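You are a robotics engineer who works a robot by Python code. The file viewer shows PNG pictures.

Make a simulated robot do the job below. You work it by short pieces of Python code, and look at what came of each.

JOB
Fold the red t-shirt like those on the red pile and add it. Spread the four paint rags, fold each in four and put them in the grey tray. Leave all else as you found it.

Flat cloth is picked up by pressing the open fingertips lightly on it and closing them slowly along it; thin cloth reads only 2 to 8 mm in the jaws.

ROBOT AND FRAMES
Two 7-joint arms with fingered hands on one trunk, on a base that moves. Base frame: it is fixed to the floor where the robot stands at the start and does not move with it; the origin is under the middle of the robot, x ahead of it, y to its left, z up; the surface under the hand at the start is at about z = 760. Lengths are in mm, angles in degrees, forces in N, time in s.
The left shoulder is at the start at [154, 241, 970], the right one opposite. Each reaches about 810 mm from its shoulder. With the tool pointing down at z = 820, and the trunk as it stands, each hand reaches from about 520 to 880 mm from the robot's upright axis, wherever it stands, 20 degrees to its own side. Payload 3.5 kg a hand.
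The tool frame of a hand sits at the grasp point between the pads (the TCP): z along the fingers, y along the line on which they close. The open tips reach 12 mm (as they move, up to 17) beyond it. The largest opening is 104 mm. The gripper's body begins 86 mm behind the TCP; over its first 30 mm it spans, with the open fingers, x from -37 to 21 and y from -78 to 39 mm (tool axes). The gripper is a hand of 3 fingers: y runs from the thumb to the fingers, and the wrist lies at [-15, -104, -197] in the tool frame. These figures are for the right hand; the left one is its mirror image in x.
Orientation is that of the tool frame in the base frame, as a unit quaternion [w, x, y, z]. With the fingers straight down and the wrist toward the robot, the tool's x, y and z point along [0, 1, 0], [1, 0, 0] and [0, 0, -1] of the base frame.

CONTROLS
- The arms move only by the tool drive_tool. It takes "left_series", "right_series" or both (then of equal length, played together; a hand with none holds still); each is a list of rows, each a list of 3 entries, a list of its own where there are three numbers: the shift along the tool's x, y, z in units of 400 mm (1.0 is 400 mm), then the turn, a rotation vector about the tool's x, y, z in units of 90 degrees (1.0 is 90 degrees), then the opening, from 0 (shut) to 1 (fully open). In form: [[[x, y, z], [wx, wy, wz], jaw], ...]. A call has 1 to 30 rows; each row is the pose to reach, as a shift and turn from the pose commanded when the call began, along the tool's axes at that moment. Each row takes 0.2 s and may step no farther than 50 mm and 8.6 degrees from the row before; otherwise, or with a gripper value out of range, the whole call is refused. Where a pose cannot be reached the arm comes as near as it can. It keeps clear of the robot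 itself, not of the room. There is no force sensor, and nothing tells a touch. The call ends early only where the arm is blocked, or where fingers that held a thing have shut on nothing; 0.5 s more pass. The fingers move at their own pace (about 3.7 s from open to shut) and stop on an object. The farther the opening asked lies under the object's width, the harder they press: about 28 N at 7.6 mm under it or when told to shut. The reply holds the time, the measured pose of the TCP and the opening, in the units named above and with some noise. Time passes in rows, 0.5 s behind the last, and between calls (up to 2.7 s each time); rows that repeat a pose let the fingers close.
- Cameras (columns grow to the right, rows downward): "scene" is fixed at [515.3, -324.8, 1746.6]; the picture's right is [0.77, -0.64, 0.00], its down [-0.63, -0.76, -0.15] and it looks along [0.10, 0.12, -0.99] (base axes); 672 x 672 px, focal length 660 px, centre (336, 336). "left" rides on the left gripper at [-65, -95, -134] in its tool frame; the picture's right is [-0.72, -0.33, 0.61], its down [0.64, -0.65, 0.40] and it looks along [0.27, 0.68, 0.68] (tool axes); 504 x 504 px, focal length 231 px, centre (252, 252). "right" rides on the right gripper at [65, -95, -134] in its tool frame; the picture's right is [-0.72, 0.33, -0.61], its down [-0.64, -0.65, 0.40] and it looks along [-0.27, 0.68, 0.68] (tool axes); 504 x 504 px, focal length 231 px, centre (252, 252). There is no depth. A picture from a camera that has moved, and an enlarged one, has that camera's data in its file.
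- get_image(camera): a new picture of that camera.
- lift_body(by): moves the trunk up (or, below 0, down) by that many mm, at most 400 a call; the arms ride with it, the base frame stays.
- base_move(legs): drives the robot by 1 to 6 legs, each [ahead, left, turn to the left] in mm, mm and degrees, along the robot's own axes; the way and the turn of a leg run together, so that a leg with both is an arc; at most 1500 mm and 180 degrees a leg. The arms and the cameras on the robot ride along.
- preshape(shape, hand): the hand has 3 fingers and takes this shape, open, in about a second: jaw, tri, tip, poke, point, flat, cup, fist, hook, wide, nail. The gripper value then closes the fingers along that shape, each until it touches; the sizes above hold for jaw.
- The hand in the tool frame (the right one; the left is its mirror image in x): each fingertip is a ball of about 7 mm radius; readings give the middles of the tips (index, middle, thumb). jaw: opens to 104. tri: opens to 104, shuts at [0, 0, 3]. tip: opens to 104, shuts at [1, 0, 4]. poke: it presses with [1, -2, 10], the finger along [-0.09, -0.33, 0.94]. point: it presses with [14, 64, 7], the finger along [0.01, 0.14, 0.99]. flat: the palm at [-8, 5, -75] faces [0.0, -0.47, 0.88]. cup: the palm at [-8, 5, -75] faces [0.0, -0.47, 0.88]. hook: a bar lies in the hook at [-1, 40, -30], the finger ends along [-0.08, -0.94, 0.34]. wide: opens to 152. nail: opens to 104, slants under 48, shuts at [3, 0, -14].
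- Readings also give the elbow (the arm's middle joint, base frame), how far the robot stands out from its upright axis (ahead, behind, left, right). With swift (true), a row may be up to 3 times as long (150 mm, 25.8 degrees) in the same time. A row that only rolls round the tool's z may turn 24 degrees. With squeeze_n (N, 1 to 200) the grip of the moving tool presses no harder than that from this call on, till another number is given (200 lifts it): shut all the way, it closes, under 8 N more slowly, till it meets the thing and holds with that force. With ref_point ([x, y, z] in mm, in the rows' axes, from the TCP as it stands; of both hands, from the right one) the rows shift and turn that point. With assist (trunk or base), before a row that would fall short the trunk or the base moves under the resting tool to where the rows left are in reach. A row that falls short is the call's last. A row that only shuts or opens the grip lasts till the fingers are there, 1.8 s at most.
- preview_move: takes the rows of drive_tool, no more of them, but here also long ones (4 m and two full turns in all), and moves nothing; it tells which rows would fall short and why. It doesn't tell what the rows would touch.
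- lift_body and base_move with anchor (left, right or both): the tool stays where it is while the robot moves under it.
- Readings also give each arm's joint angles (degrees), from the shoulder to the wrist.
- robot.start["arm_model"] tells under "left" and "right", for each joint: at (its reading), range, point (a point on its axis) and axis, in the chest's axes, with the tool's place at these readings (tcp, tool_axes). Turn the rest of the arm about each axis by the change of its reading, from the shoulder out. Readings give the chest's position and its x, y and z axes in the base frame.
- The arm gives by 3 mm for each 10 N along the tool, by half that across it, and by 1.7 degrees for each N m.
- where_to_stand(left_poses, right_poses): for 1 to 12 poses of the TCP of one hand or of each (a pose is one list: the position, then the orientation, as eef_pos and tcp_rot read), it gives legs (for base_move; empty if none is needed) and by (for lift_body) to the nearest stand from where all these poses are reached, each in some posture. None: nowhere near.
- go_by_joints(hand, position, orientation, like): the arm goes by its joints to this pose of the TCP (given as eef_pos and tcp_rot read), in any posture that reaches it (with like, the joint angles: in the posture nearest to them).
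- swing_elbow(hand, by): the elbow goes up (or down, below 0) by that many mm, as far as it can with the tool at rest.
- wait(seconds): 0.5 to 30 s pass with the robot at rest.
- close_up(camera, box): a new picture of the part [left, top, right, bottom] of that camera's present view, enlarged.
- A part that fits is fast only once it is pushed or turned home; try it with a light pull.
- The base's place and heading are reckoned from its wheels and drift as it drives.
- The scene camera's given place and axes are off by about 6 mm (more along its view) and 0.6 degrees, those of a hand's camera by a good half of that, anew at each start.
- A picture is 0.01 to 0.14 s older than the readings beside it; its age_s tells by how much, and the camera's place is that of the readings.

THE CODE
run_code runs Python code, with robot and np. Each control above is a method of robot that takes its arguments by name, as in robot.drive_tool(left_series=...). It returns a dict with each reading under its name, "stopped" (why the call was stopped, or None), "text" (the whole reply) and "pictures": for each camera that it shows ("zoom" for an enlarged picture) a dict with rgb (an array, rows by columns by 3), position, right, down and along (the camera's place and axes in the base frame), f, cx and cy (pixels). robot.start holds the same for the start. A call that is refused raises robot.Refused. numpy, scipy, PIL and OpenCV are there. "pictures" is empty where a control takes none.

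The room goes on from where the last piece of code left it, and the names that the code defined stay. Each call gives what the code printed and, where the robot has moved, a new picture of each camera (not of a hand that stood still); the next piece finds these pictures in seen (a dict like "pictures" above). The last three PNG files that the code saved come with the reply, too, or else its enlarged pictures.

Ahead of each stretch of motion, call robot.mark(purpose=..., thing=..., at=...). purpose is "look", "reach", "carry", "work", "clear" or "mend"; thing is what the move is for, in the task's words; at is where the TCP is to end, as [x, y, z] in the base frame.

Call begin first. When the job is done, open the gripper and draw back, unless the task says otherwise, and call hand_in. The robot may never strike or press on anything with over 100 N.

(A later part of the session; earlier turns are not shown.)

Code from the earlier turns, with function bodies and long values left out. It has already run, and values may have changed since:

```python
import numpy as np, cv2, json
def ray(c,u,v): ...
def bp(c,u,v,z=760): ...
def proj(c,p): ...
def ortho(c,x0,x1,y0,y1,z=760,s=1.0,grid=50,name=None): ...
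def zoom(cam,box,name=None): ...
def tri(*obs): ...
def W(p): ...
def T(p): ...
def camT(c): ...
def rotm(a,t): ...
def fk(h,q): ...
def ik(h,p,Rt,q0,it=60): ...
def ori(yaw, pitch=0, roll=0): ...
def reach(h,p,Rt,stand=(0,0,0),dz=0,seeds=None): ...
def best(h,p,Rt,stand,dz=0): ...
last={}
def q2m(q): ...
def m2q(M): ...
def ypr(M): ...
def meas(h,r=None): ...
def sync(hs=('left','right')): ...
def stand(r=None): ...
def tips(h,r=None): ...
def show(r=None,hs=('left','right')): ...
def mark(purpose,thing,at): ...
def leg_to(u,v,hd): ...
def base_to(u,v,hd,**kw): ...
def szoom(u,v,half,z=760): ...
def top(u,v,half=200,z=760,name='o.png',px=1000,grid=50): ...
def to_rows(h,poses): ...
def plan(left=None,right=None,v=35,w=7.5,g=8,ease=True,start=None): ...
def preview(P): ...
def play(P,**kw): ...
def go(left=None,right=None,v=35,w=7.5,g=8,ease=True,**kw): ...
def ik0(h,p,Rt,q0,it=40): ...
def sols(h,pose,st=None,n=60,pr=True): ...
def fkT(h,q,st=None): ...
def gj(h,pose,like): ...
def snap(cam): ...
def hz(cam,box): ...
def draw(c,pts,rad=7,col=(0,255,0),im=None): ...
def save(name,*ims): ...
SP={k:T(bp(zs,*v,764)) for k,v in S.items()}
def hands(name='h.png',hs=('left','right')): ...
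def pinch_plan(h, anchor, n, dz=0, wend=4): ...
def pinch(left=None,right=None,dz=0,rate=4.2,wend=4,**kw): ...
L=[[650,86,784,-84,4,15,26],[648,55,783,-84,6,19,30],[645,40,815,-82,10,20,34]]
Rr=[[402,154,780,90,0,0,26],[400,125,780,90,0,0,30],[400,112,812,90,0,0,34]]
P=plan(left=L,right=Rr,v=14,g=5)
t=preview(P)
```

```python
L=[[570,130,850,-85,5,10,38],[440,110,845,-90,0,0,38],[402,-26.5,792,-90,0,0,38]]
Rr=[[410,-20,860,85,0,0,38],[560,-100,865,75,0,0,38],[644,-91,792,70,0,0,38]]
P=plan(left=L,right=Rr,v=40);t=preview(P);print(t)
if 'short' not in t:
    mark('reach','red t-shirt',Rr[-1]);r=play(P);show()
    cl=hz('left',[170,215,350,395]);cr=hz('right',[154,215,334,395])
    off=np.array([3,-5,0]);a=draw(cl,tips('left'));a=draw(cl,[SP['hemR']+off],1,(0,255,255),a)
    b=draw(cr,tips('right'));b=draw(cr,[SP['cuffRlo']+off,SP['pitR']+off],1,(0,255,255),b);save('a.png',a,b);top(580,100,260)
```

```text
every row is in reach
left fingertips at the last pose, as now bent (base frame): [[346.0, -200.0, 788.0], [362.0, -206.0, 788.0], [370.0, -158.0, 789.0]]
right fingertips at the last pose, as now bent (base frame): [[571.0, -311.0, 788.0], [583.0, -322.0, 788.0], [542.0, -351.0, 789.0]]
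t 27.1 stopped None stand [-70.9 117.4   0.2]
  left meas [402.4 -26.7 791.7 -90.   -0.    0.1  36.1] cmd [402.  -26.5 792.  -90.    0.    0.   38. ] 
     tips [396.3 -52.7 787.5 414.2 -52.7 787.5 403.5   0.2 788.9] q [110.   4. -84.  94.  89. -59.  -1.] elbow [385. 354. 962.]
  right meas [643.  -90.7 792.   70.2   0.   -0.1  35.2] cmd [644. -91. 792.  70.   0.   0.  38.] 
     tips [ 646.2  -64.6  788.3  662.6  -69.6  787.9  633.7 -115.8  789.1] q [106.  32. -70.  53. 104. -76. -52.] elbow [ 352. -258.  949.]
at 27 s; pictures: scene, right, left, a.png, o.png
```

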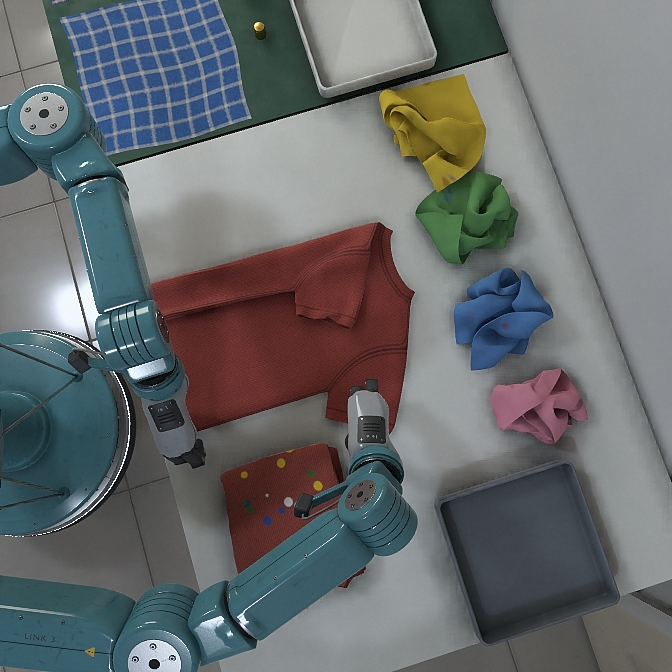

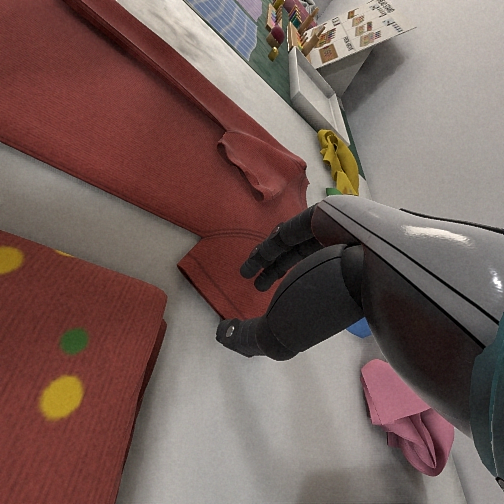

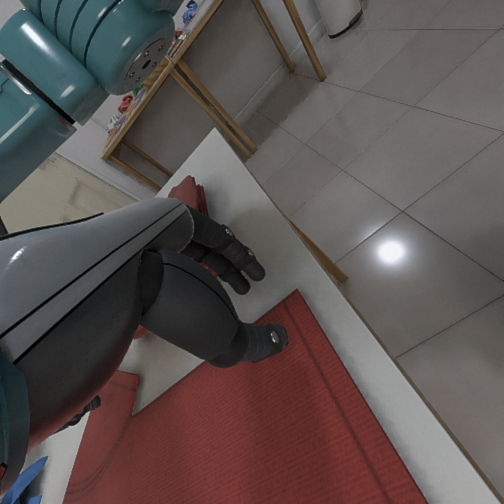

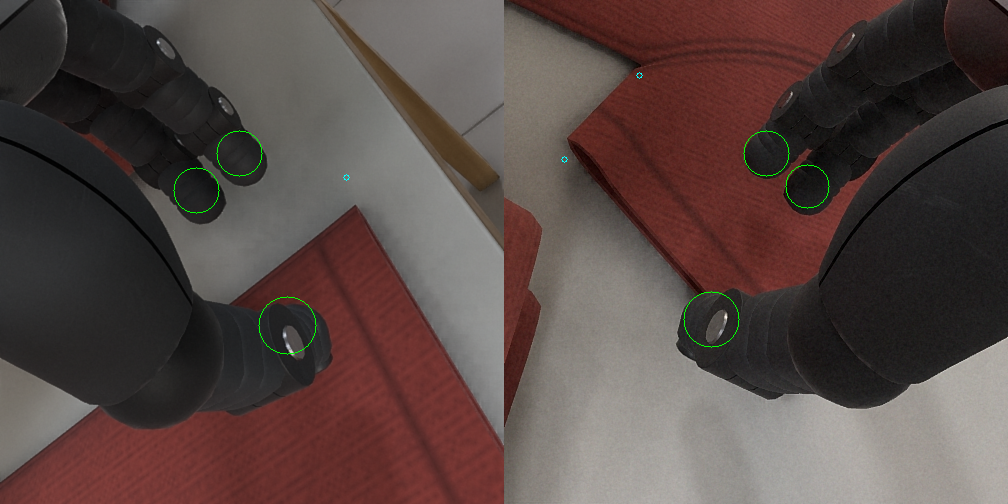

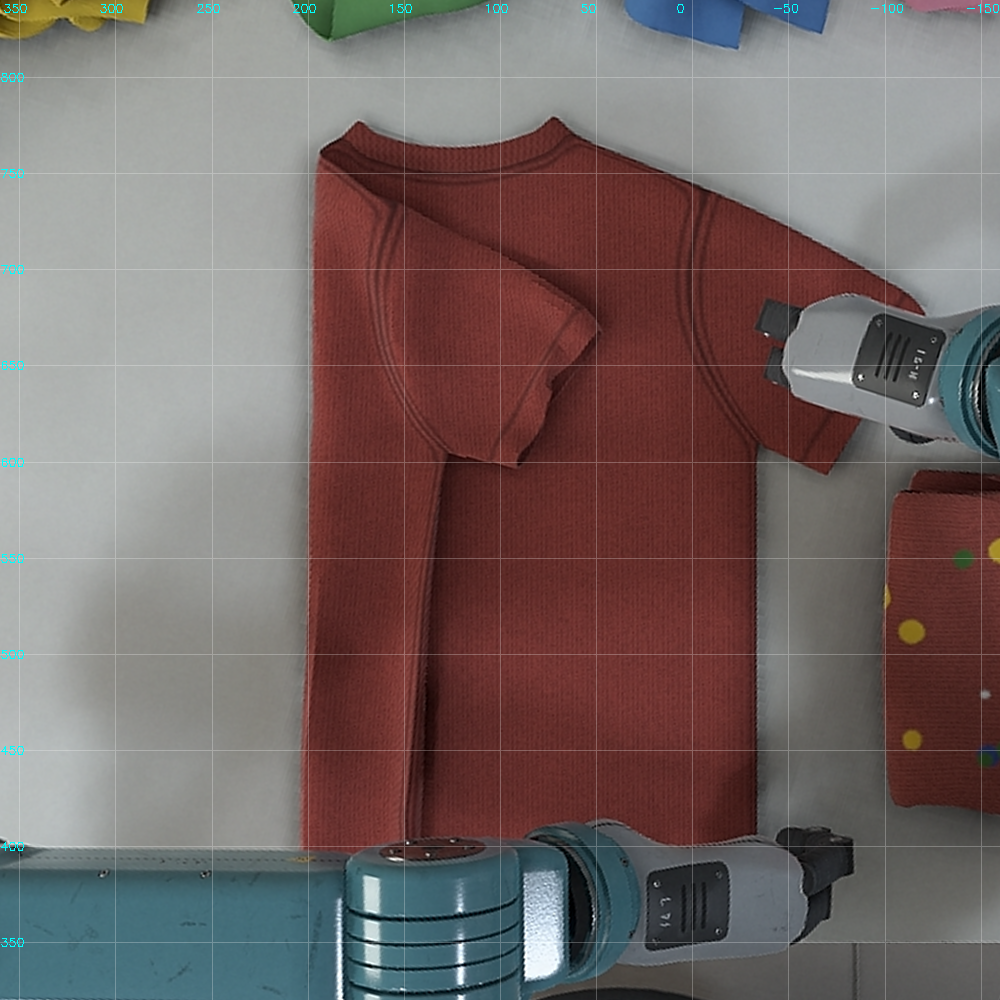

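```python
hR=bp(cl,351,196,763);cR=bp(cr,64,137,764);pR=bp(cr,135,63,764);print(hR,cR,pR)
dvh=hR[1]-(-38.7);dvc=(cR[1]-(-76.3));print(dvh,dvc)
vl=-26.5+np.clip(dvh,-5,5);vr=-91+np.clip(dvc,-5,5)
mark('reach','red t-shirt',[644,vr,771])
r=go(left=[[400,vl,771,-90,0,0,38]],right=[[643,vr,771,70,0,0,38]],v=8,g=5);show()
r=pinch(left=-1,right=1);show();hands()
```

```text
[380.3 -33.1 763. ] [595.5 -69.6 764. ] [610.9 -35.7 764. ]
5.6015594996161155 6.743569476776244
t 28.4 stopped None stand [-71.  117.4   0.2]
  left meas [400.1 -21.3 773.2 -90.    0.1   0.2  36.8] cmd [400.  -21.5 771.  -90.    0.    0.   38. ] 
     tips [394.  -47.3 769.  411.9 -47.4 769.1 400.4   4.9 770.1] q [108.   6. -86.  96.  86. -57.  -0.] elbow [385. 360. 951.]
  right meas [643.  -85.7 773.4  70.1   0.3  -0.2  35.9] cmd [643. -86. 771.  70.   0.   0.  38.] 
     tips [ 646.5  -60.3  769.4  661.7  -66.1  769.2  633.6 -110.8  770.3] q [103.  32. -70.  54. 104. -74. -53.] elbow [ 352. -257.  939.]
t 31.3 stopped None stand [-71.  117.4   0.2]
  left meas [399.6  -4.4 772.2 -90.    0.2   0.    1.6] cmd [400.   -4.5 771.  -90.    0.    0.    0. ] 
     tips [393.4 -10.8 769.7 411.9  -7.6 770.9 399.3  -8.8 774. ] q [108.   9. -85.  99.  86. -57.  -0.] elbow [384. 377. 949.]
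  right meas [648.3 -69.9 771.5  70.1   0.   -0.1   2.8] cmd [648.8 -70.  771.   70.    0.    0.    0. ] 
     tips [642.5 -66.8 770.4 661.3 -67.7 769.8 651.1 -63.6 775.6] q [104.  29. -70.  52. 103. -74. -52.] elbow [ 358. -244.  939.]
at 31 s; pictures: scene, right, left, h.png
```

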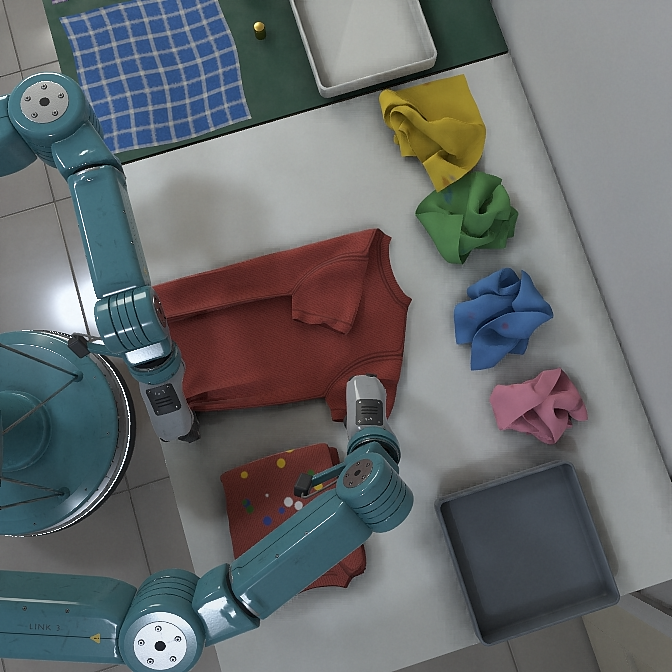

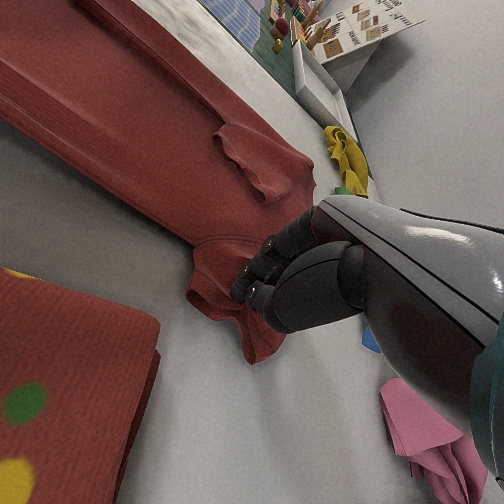

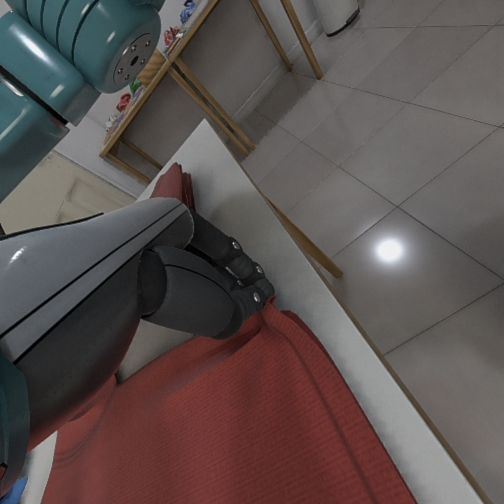

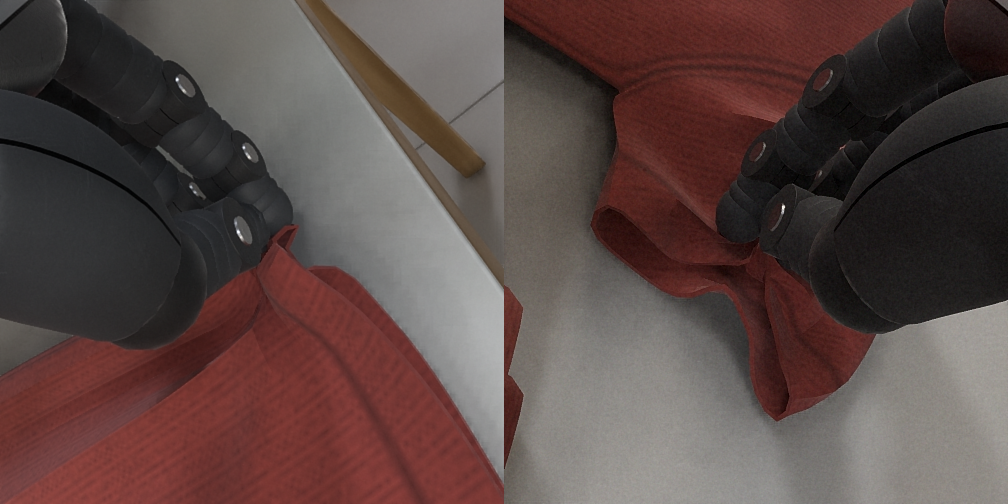

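```python
top(580,100,260);print(last['r']['left_fingertips'],last['r']['right_fingertips'])
save('a.png',zoom('left',[200,240,340,380])['rgb'],zoom('right',[180,230,320,370])['rgb'])
```

```text
[[-6.2, 6.3, 2.5], [12.3, 3.1, 1.3], [-0.3, 4.4, -1.8]] [[6.5, 1.0, 1.1], [-11.5, 6.5, 1.7], [-0.5, 6.9, -4.1]]
at 31 s; pictures: o.png, a.png
```

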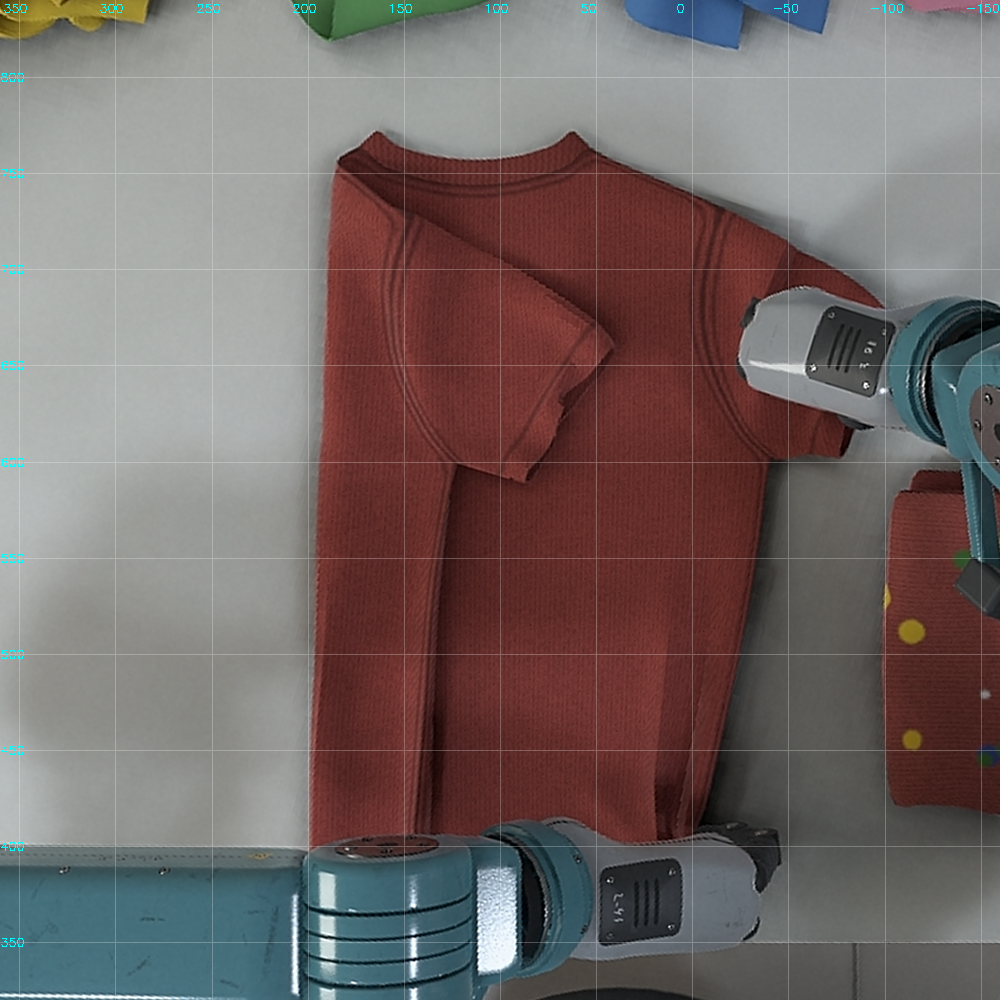

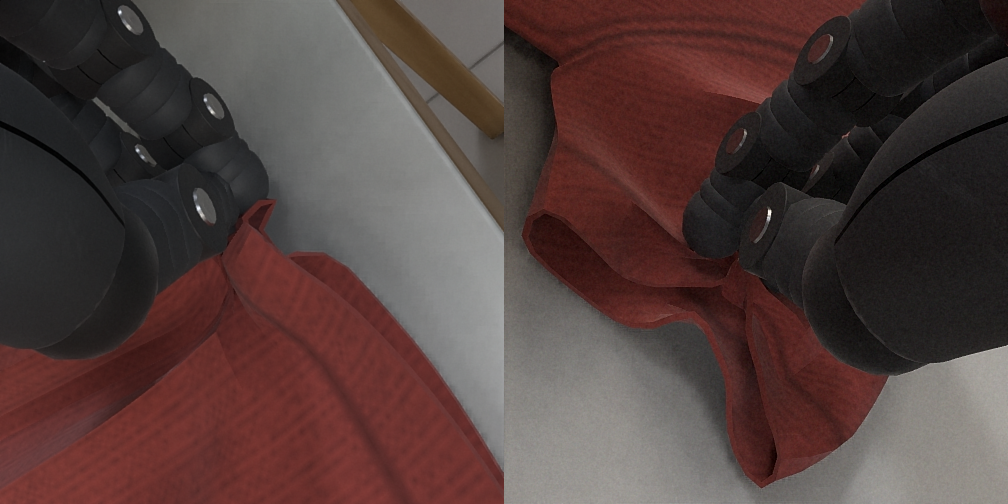

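```python
Rr=[[648,-32,826,74,0,-3,0],[647,26,858,78,0,-8,0],[646,80,835,82,2,-12,0],[646,113,790,84,4,-14,0]]
L=[[398,10,800,-90,0,0,0],[396,36,816,-90,0,0,0],[395,64,805,-90,0,0,0],[395,85,781,-90,0,0,0]]
P=plan(left=L,right=Rr,v=18);t=preview(P);print(t)
if 'short' not in t:
    mark('work','red t-shirt',Rr[-1]);r=play(P);show();hands();top(580,100,260)
```

```text
every row is in reach
left fingertips at the last pose, as now bent (base frame): [[390.0, -78.0, 778.0], [407.0, -83.0, 780.0], [396.0, -79.0, 783.0]]
right fingertips at the last pose, as now bent (base frame): [[634.0, -141.0, 787.0], [653.0, -146.0, 791.0], [643.0, -139.0, 795.0]]
STOPPED stopped in row 5 (right hand): the held thing left the tool; the commanded pose is now the measured one
t 32.7 stopped stopped in row 5 (right hand): the held thing left the tool; the commanded pose is now the measured one stand [-71.  117.4   0.2]
  left meas [397.7  13.6 804.1 -90.1   0.2   0.2   1.4] cmd [397.7  13.6 804.1 -90.1   0.2   0.2   0. ] 
     tips [391.4   7.3 801.6 409.9  10.5 802.8 397.3   9.2 805.9] q [110.  12. -82. 102.  90. -60.  -0.] elbow [383. 395. 965.]
  right meas [647.8 -23.4 833.8  74.5  -0.1  -3.8   0. ] cmd [647.8 -23.4 833.8  74.5  -0.1  -3.8   0. ] 
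     tips [642.9 -17.1 828.6 660.3 -21.7 831.  650.1 -19.6 835. ] q [110.  25. -71.  54. 103. -76. -49.] elbow [ 367. -224.  972.]
at 33 s; pictures: scene, right, left, h.png, o.png
```

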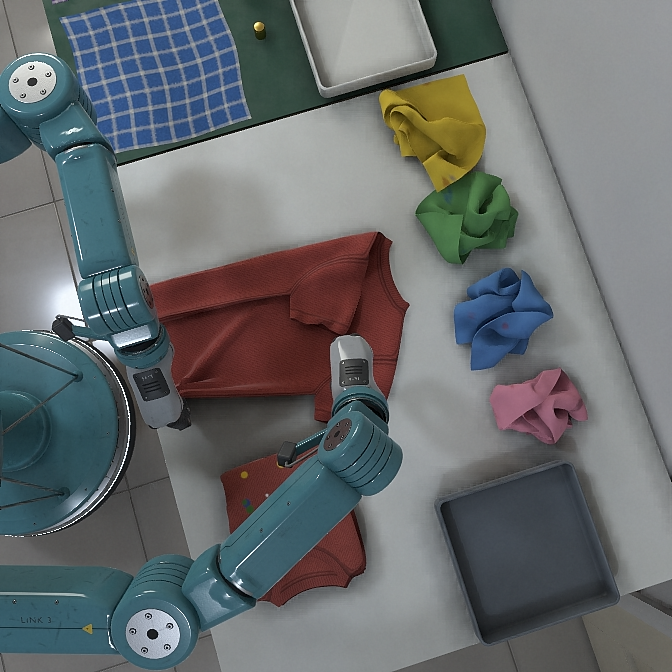

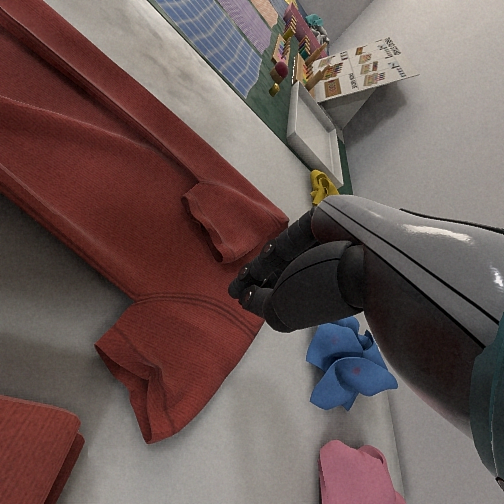

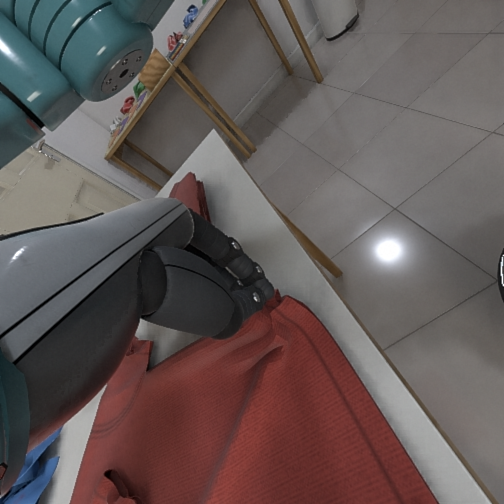

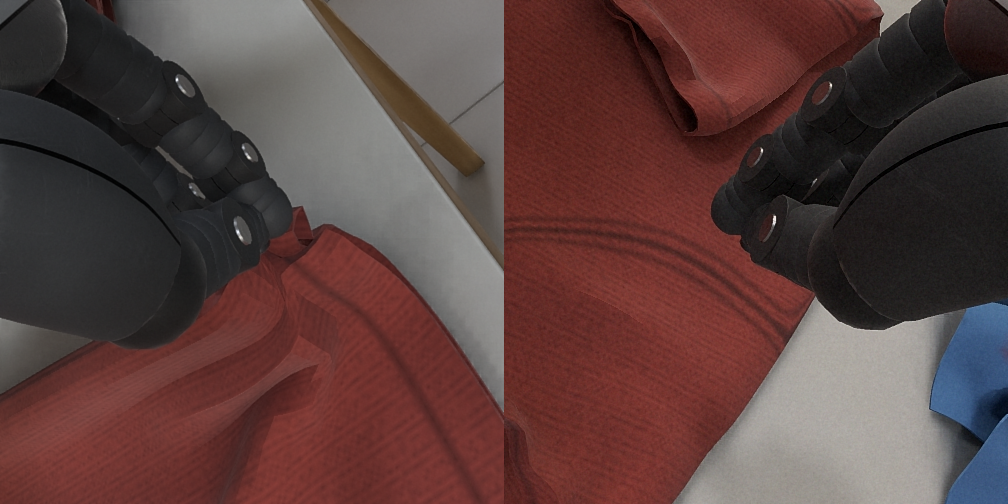

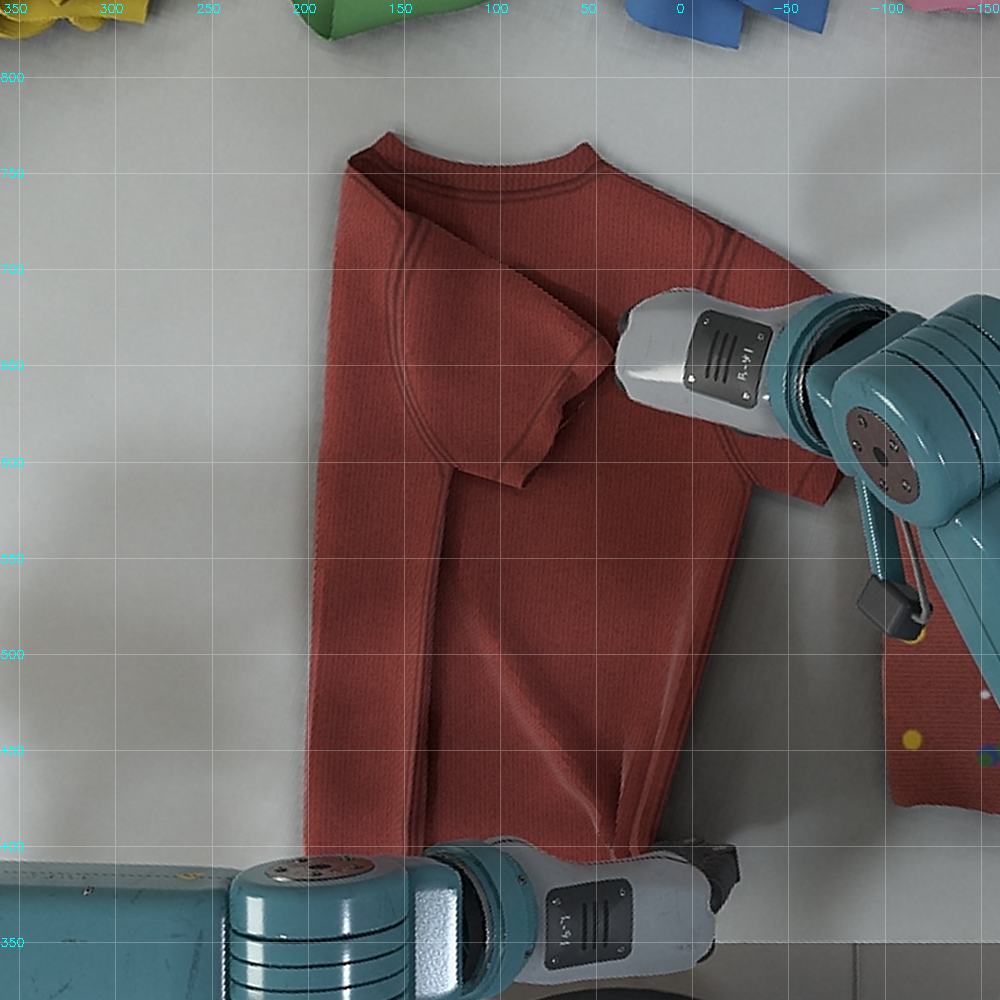

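```python
c=hz('right',[70,270,270,470]);ortho(c,540,720,-150,30,z=764,s=4,grid=20,name='o.png');save('a.png',c['rgb'])
print(last['r']['right_fingertips'])
```

```text
[[6.8, 4.8, 4.7], [-11.4, 5.0, 3.6], [-1.3, 4.3, -1.1]]
at 33 s; pictures: o.png, a.png
```

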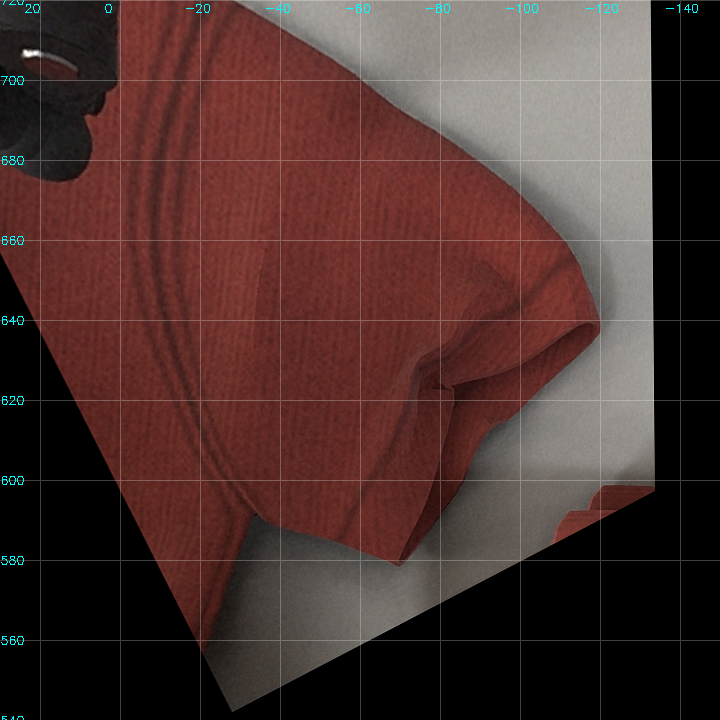

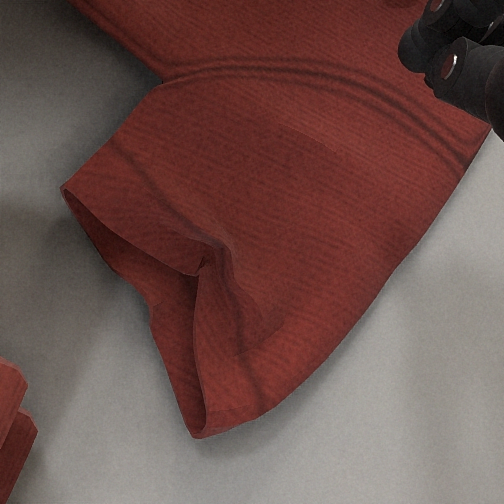

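```python
mark('mend','red t-shirt',[627,-87,770])
r=go(right=[[634,-70,822,78,2,0,38],[627,-87,795,80,3,0,44],[627,-87,769.5,80,3,0,44]],v=14,g=5.5);show(hs=('right',))
r=pinch(right=1,squeeze_n=12);show(hs=('right',));print(r['right_fingertips']);hands()
```

```text
t 35.8 stopped None stand [-71.  117.4   0.2]
  right meas [627.  -87.  773.9  80.    3.   -0.3  43. ] cmd [627.  -87.  769.5  80.    3.    0.   44. ] 
     tips [ 625.8  -57.4  771.4  643.5  -60.5  770.6  621.8 -116.4  769.2] q [101.  32. -66.  53. 107. -80. -63.] elbow [ 350. -258.  932.]
t 38.7 stopped None stand [-70.9 117.4   0.2]
  right meas [630.3 -67.4 772.   80.    3.   -0.2   8.3] cmd [630.5 -67.3 770.5  80.    3.    0.    0. ] 
     tips [625.4 -57.9 769.3 643.1 -60.3 769.7 627.9 -73.7 770.4] q [102.  30. -68.  52. 108. -78. -62.] elbow [ 354. -249.  935.]
[[6.5, 8.3, 3.1], [-11.4, 9.0, 2.8], [1.3, -6.7, 1.2]]
at 39 s; pictures: scene, right, h.png
```

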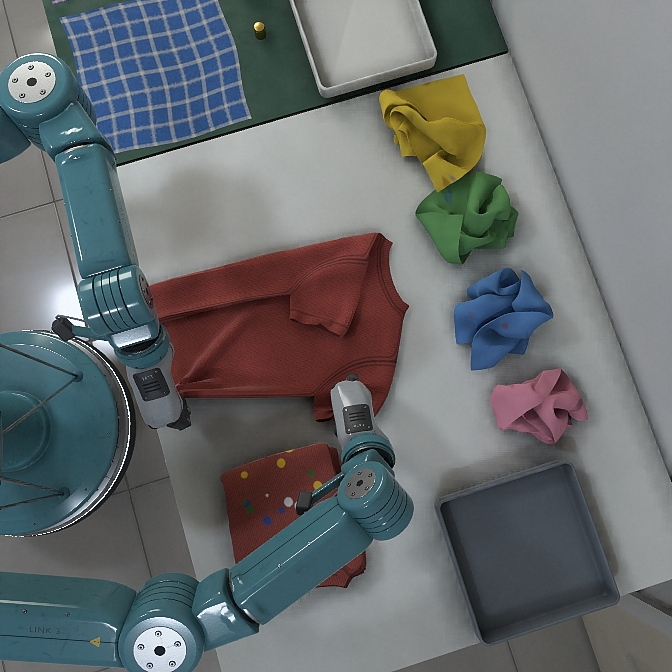

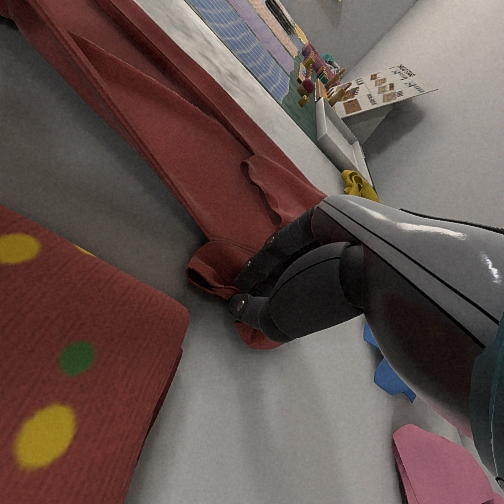

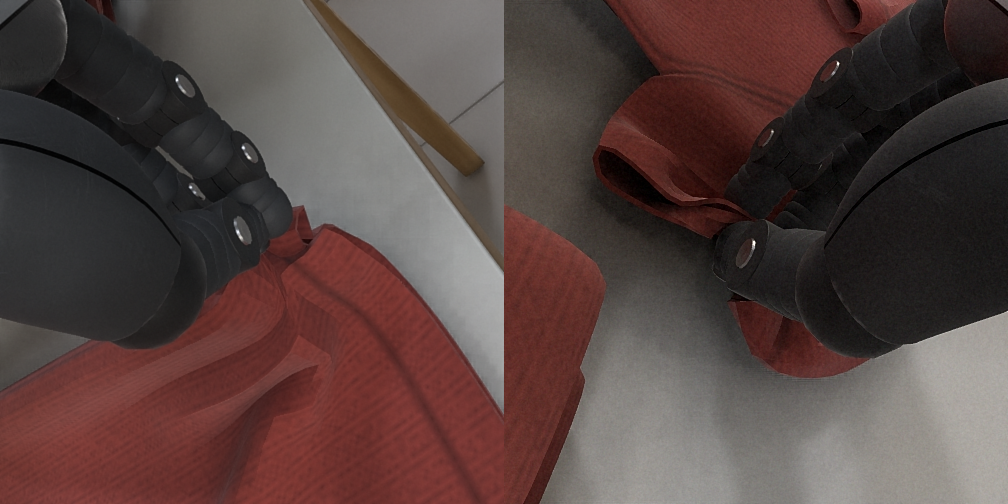

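```python
Rr=[[632,-32,820,80,2,-3,0],[635,22,848,80,1,-8,0],[638,68,828,81,2,-11,0],[640,98,791,82,4,-13,0]]
L=[[397.5,20,808,-90,0,0,0],[397,38,814,-90,0,0,0],[397,64,804,-90,0,0,0],[397,84,782,-90,0,0,0]]
P=plan(left=L,right=Rr,v=18);t=preview(P);print(t)
if 'short' not in t:
    mark('work','red t-shirt',Rr[-1]);r=play(P);show();hands();top(580,100,260)
```

```text
every row is in reach
left fingertips at the last pose, as now bent (base frame): [[391.0, -79.0, 779.0], [408.0, -84.0, 781.0], [397.0, -80.0, 784.0]]
right fingertips at the last pose, as now bent (base frame): [[628.0, -147.0, 787.0], [643.0, -155.0, 791.0], [624.0, -162.0, 789.0]]
t 42.0 stopped None stand [-70.9 117.4   0.2]
  left meas [396.7  84.4 782.1 -90.    0.2   0.    1.4] cmd [397.  84. 782. -90.   0.   0.   0.] 
     tips [390.4  78.1 779.6 409.   81.3 780.8 396.3  80.  783.9] q [106.  25. -82. 112.  89. -60.  -4.] elbow [367. 463. 945.]
  right meas [640.1  98.3 791.3  82.2   4.  -12.9   7.8] cmd [640.  98. 791.  82.   4. -13.   0.] 
     tips [635.7 107.6 787.4 651.3 104.9 791.4 638.4  92.3 789.9] q [104.  17. -72.  64.  94. -61. -46.] elbow [ 377. -185.  938.]
at 42 s; pictures: scene, right, left, h.png, o.png
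```

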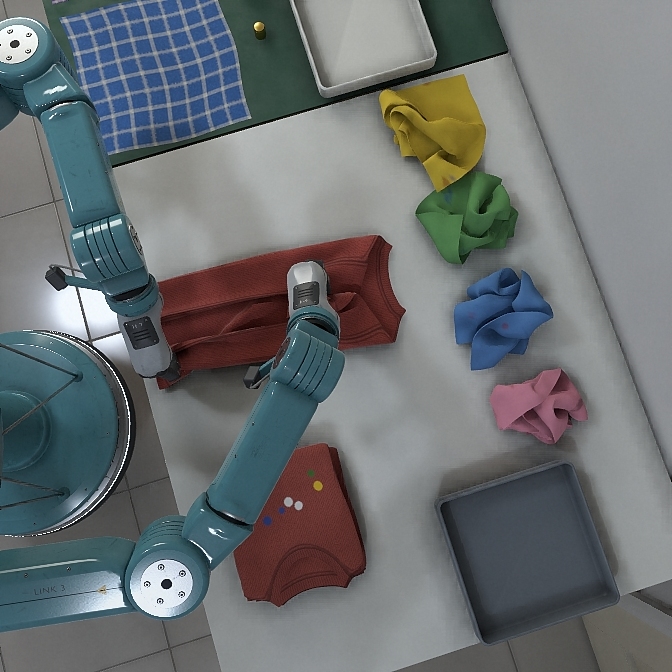

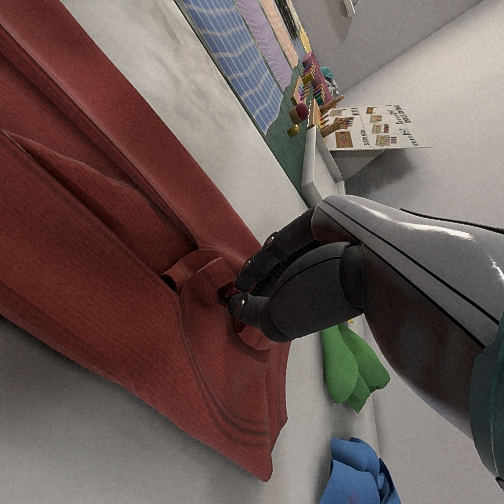

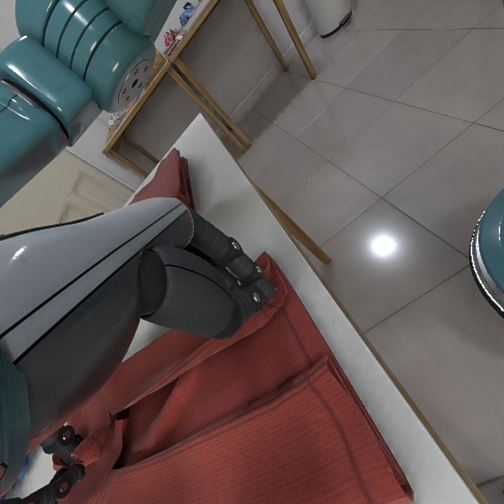

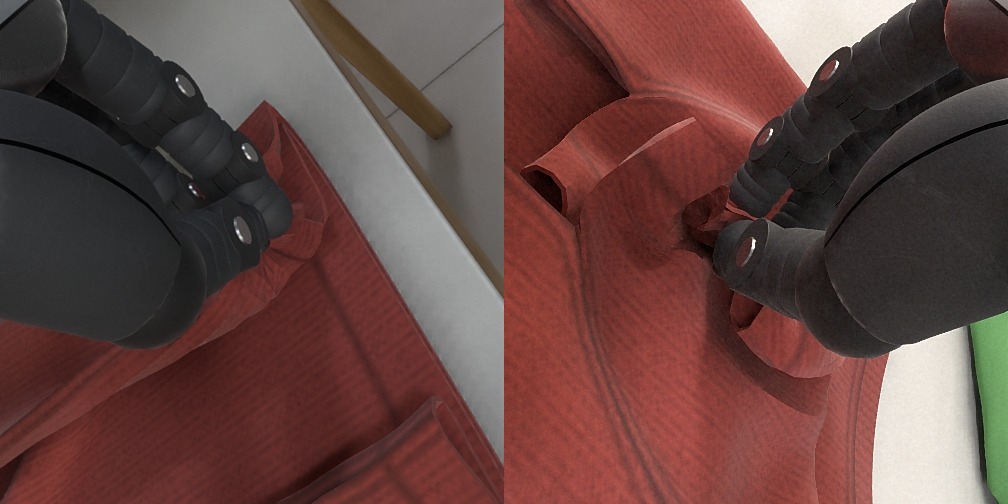

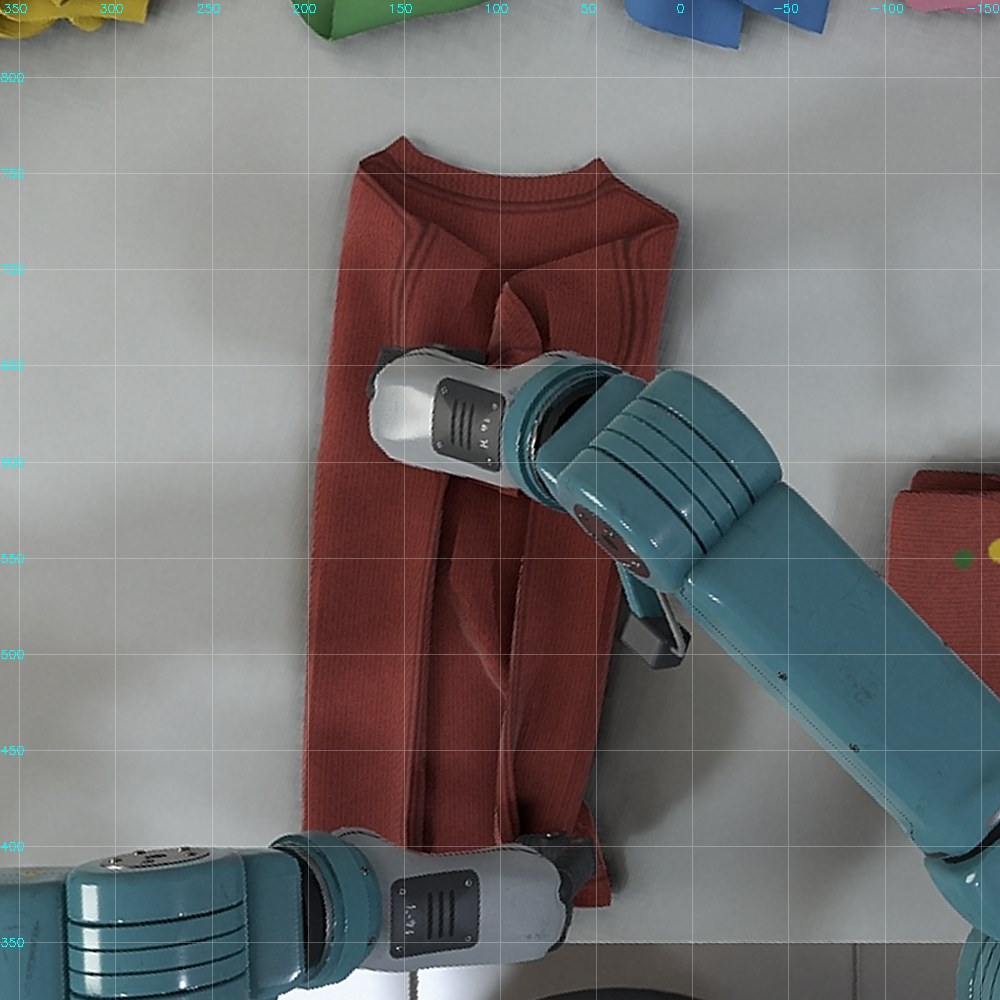

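```python
mark('work','red t-shirt',[641,106,790])
r=go(left=[[395,72,781,-90,0,0,0]],right=[[641,106,790,83,4,-13,0]],v=8)
L=[[395,84,780,-90,0,0,26],[394,108,781,-90,0,0,30],[392,125,815,-85,0,0,34]]
Rr=[[642,118,788,84,4,-15,28],[643,150,787,84,6,-19,32],[640,162,822,82,10,-20,36]]
P=plan(left=L,right=Rr,v=14,g=5);t=preview(P);print(t)
if 'short' not in t:
    mark('clear','red t-shirt',Rr[-1]);r=play(P);show();top(580,100,260)
```

```text
every row is in reach
left fingertips at the last pose, as now bent (base frame): [[402.0, -40.0, 812.0], [420.0, -43.0, 814.0], [408.0, -41.0, 817.0]]
right fingertips at the last pose, as now bent (base frame): [[653.0, -88.0, 819.0], [666.0, -96.0, 824.0], [649.0, -102.0, 820.0]]
t 45.9 stopped None stand [-71.  117.4   0.2]
  left meas [391.7 125.  814.8 -84.7  -0.1   0.1  32.2] cmd [392. 125. 815. -85.   0.   0.  34.] 
     tips [387.9 100.1 810.3 405.  102.7 811.5 389.6 149.1 812.2] q [110.  33. -79. 120.  92. -63.   2.] elbow [350. 502. 964.]
  right meas [639.9 162.3 822.   82.1  10.1 -20.1  34.5] cmd [640. 162. 822.  82.  10. -20.  36.] 
     tips [639.2 188.4 821.  655.8 184.7 826.4 637.2 137.  814.9] q [106.  14. -74.  69.  87. -51. -36.] elbow [ 380. -168.  944.]
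at 46 s; pictures: scene, right, left, o.png
```

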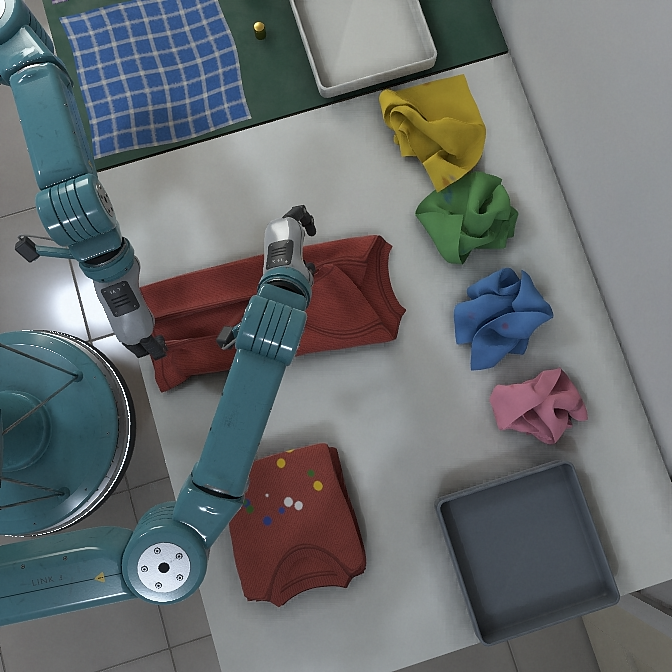

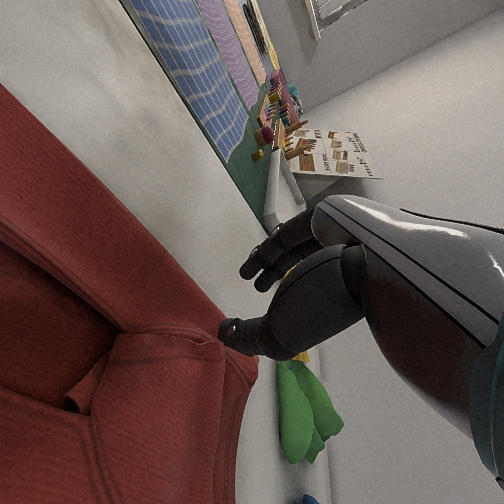

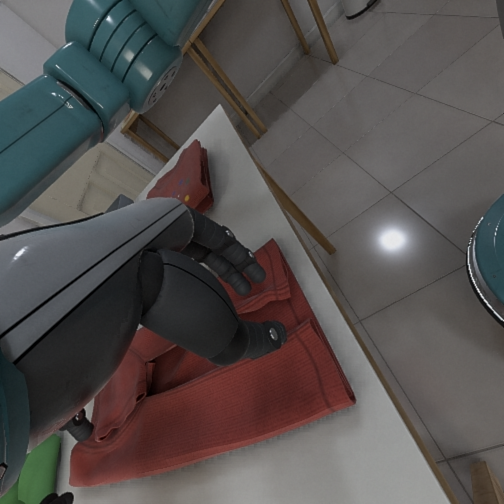

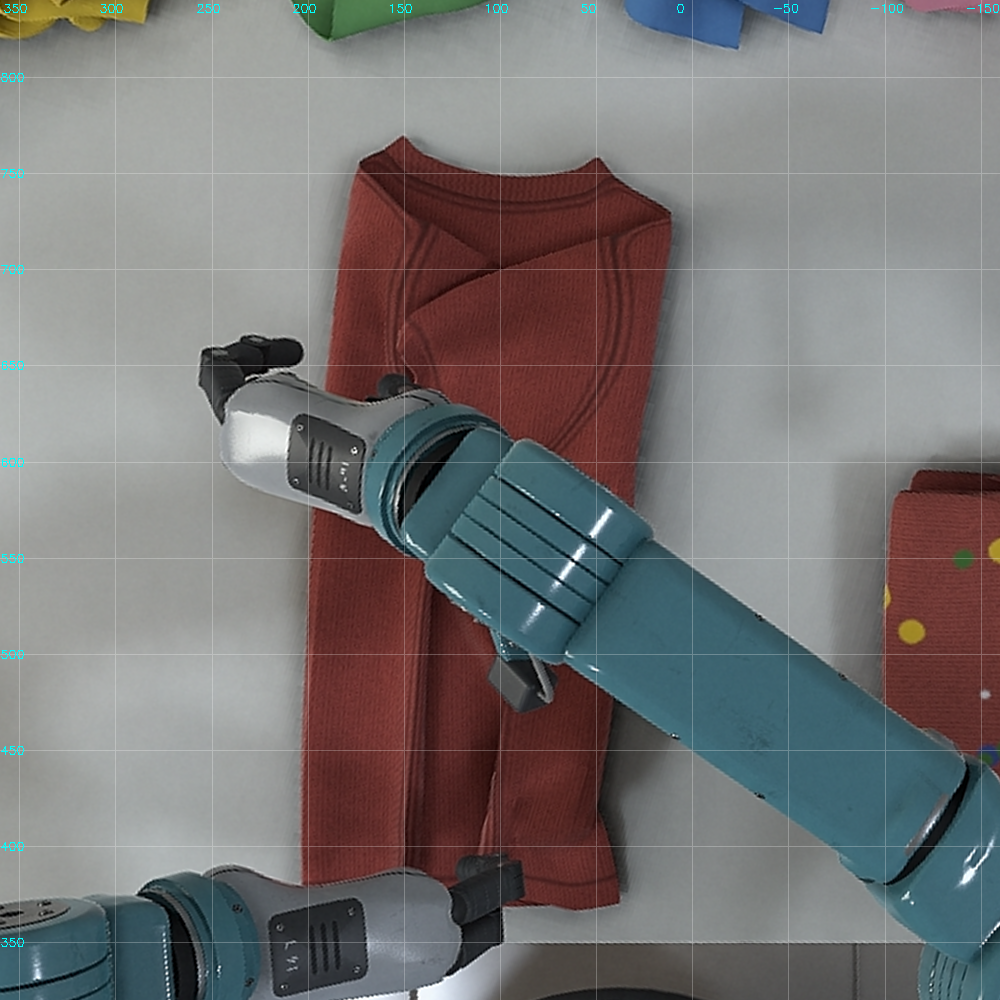

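```python
for yw,pt in((30,5),(40,5),(45,4),(50,4)):
    L=[[392,170,830,-60,2,0,44],[388,180,800,-yw,pt,0,44],[388,180,771,-yw,pt,0,44]]
    Rr=[[520,70,860,55,5,-8,44],[388,52,805,yw,pt,0,44],[385,55,771,yw,pt,0,44]]
    P=plan(left=L,right=Rr,v=35);print(yw,preview(P).split('\nleft fingertips')[0])
```

```text
30 right hand would fall short: row 10, 11 (row 10: joint 4 at its end (1 is at the shoulder); short by 12.0 mm and 1.0 degrees; the last pose is in reach with the trunk moved by 50.0 mm; with assist the robot looks for a place from which the rows are in reach)
40 every row is in reach
45 every row is in reach
50 every row is in reach
at 46 s; pictures: scene
```

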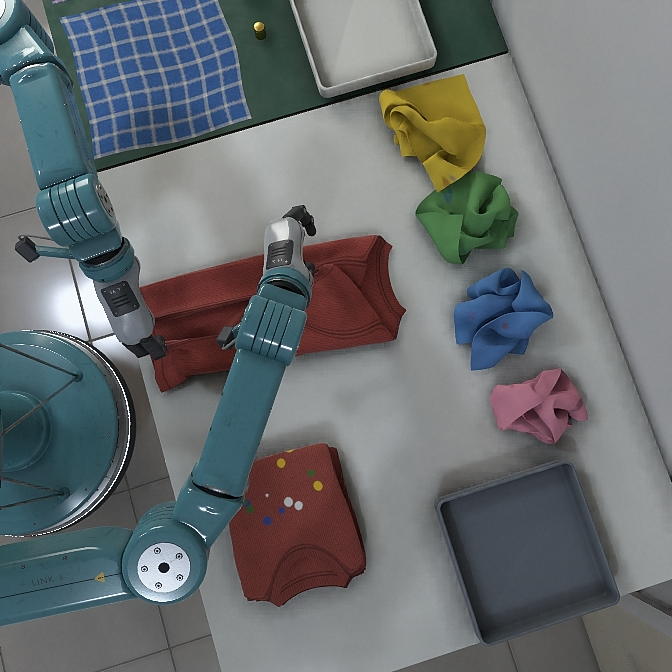

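```python
mark('reach','red t-shirt',[388,184,771])
L=[[392,172,828,-60,2,0,44],[388,184,793,-40,5,0,44]]
Rr=[[510,70,855,58,6,-8,44],[385,51,793,40,5,0,44]]
r=go(left=L,right=Rr,v=35);show()
def corr(c,h):
    d=dict(c);dx,dy={'left':(5,10),'right':(0,3)}[h];k=c['f']/647.
    d['cx']=c['cx']+dx*k;d['cy']=c['cy']+dy*k;return d
def hortho(h,u,v,half,z=763,px=600,box=None):
    c=corr(hz(h,box or ([150,195,370,415] if h=='left' else [134,195,354,415])),h)
    im=ortho(c,u-half,u+half,v-half,v+half,z=z,s=px/2/half,grid=20);s=px/2/half
    for t in tips(h): cv2.circle(im,(int((v+half-t[1])*s),int((u+half-t[0])*s)),int(7*s),(0,255,0),1)
    return im
save('a.png',hortho('left',400,170,70),hortho('right',400,65,70));top(580,100,260)
```

```text
t 48.5 stopped None stand [-70.9 117.4   0.2]
  left meas [387.7 184.  793.4 -39.9   5.1   0.1  42.3] cmd [388. 184. 793. -40.   5.   0.  44.] 
     tips [406.4 161.2 791.7 417.1 174.  792.1 366.3 202.  787.9] q [108.  45. -83. 143.  55. -73.  62.] elbow [317. 552. 957.]
  right meas [385.9  51.1 793.   40.    5.2  -0.1  42.8] cmd [385.  51. 793.  40.   5.   0.  44.] 
     tips [405.5  74.3 791.9 415.5  61.1 791.1 363.   31.7 786.8] q [104.  46. -80. 144.  54. -75.  61.] elbow [ 312. -316.  945.]
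at 49 s; pictures: scene, right, left, a.png, o.png
```

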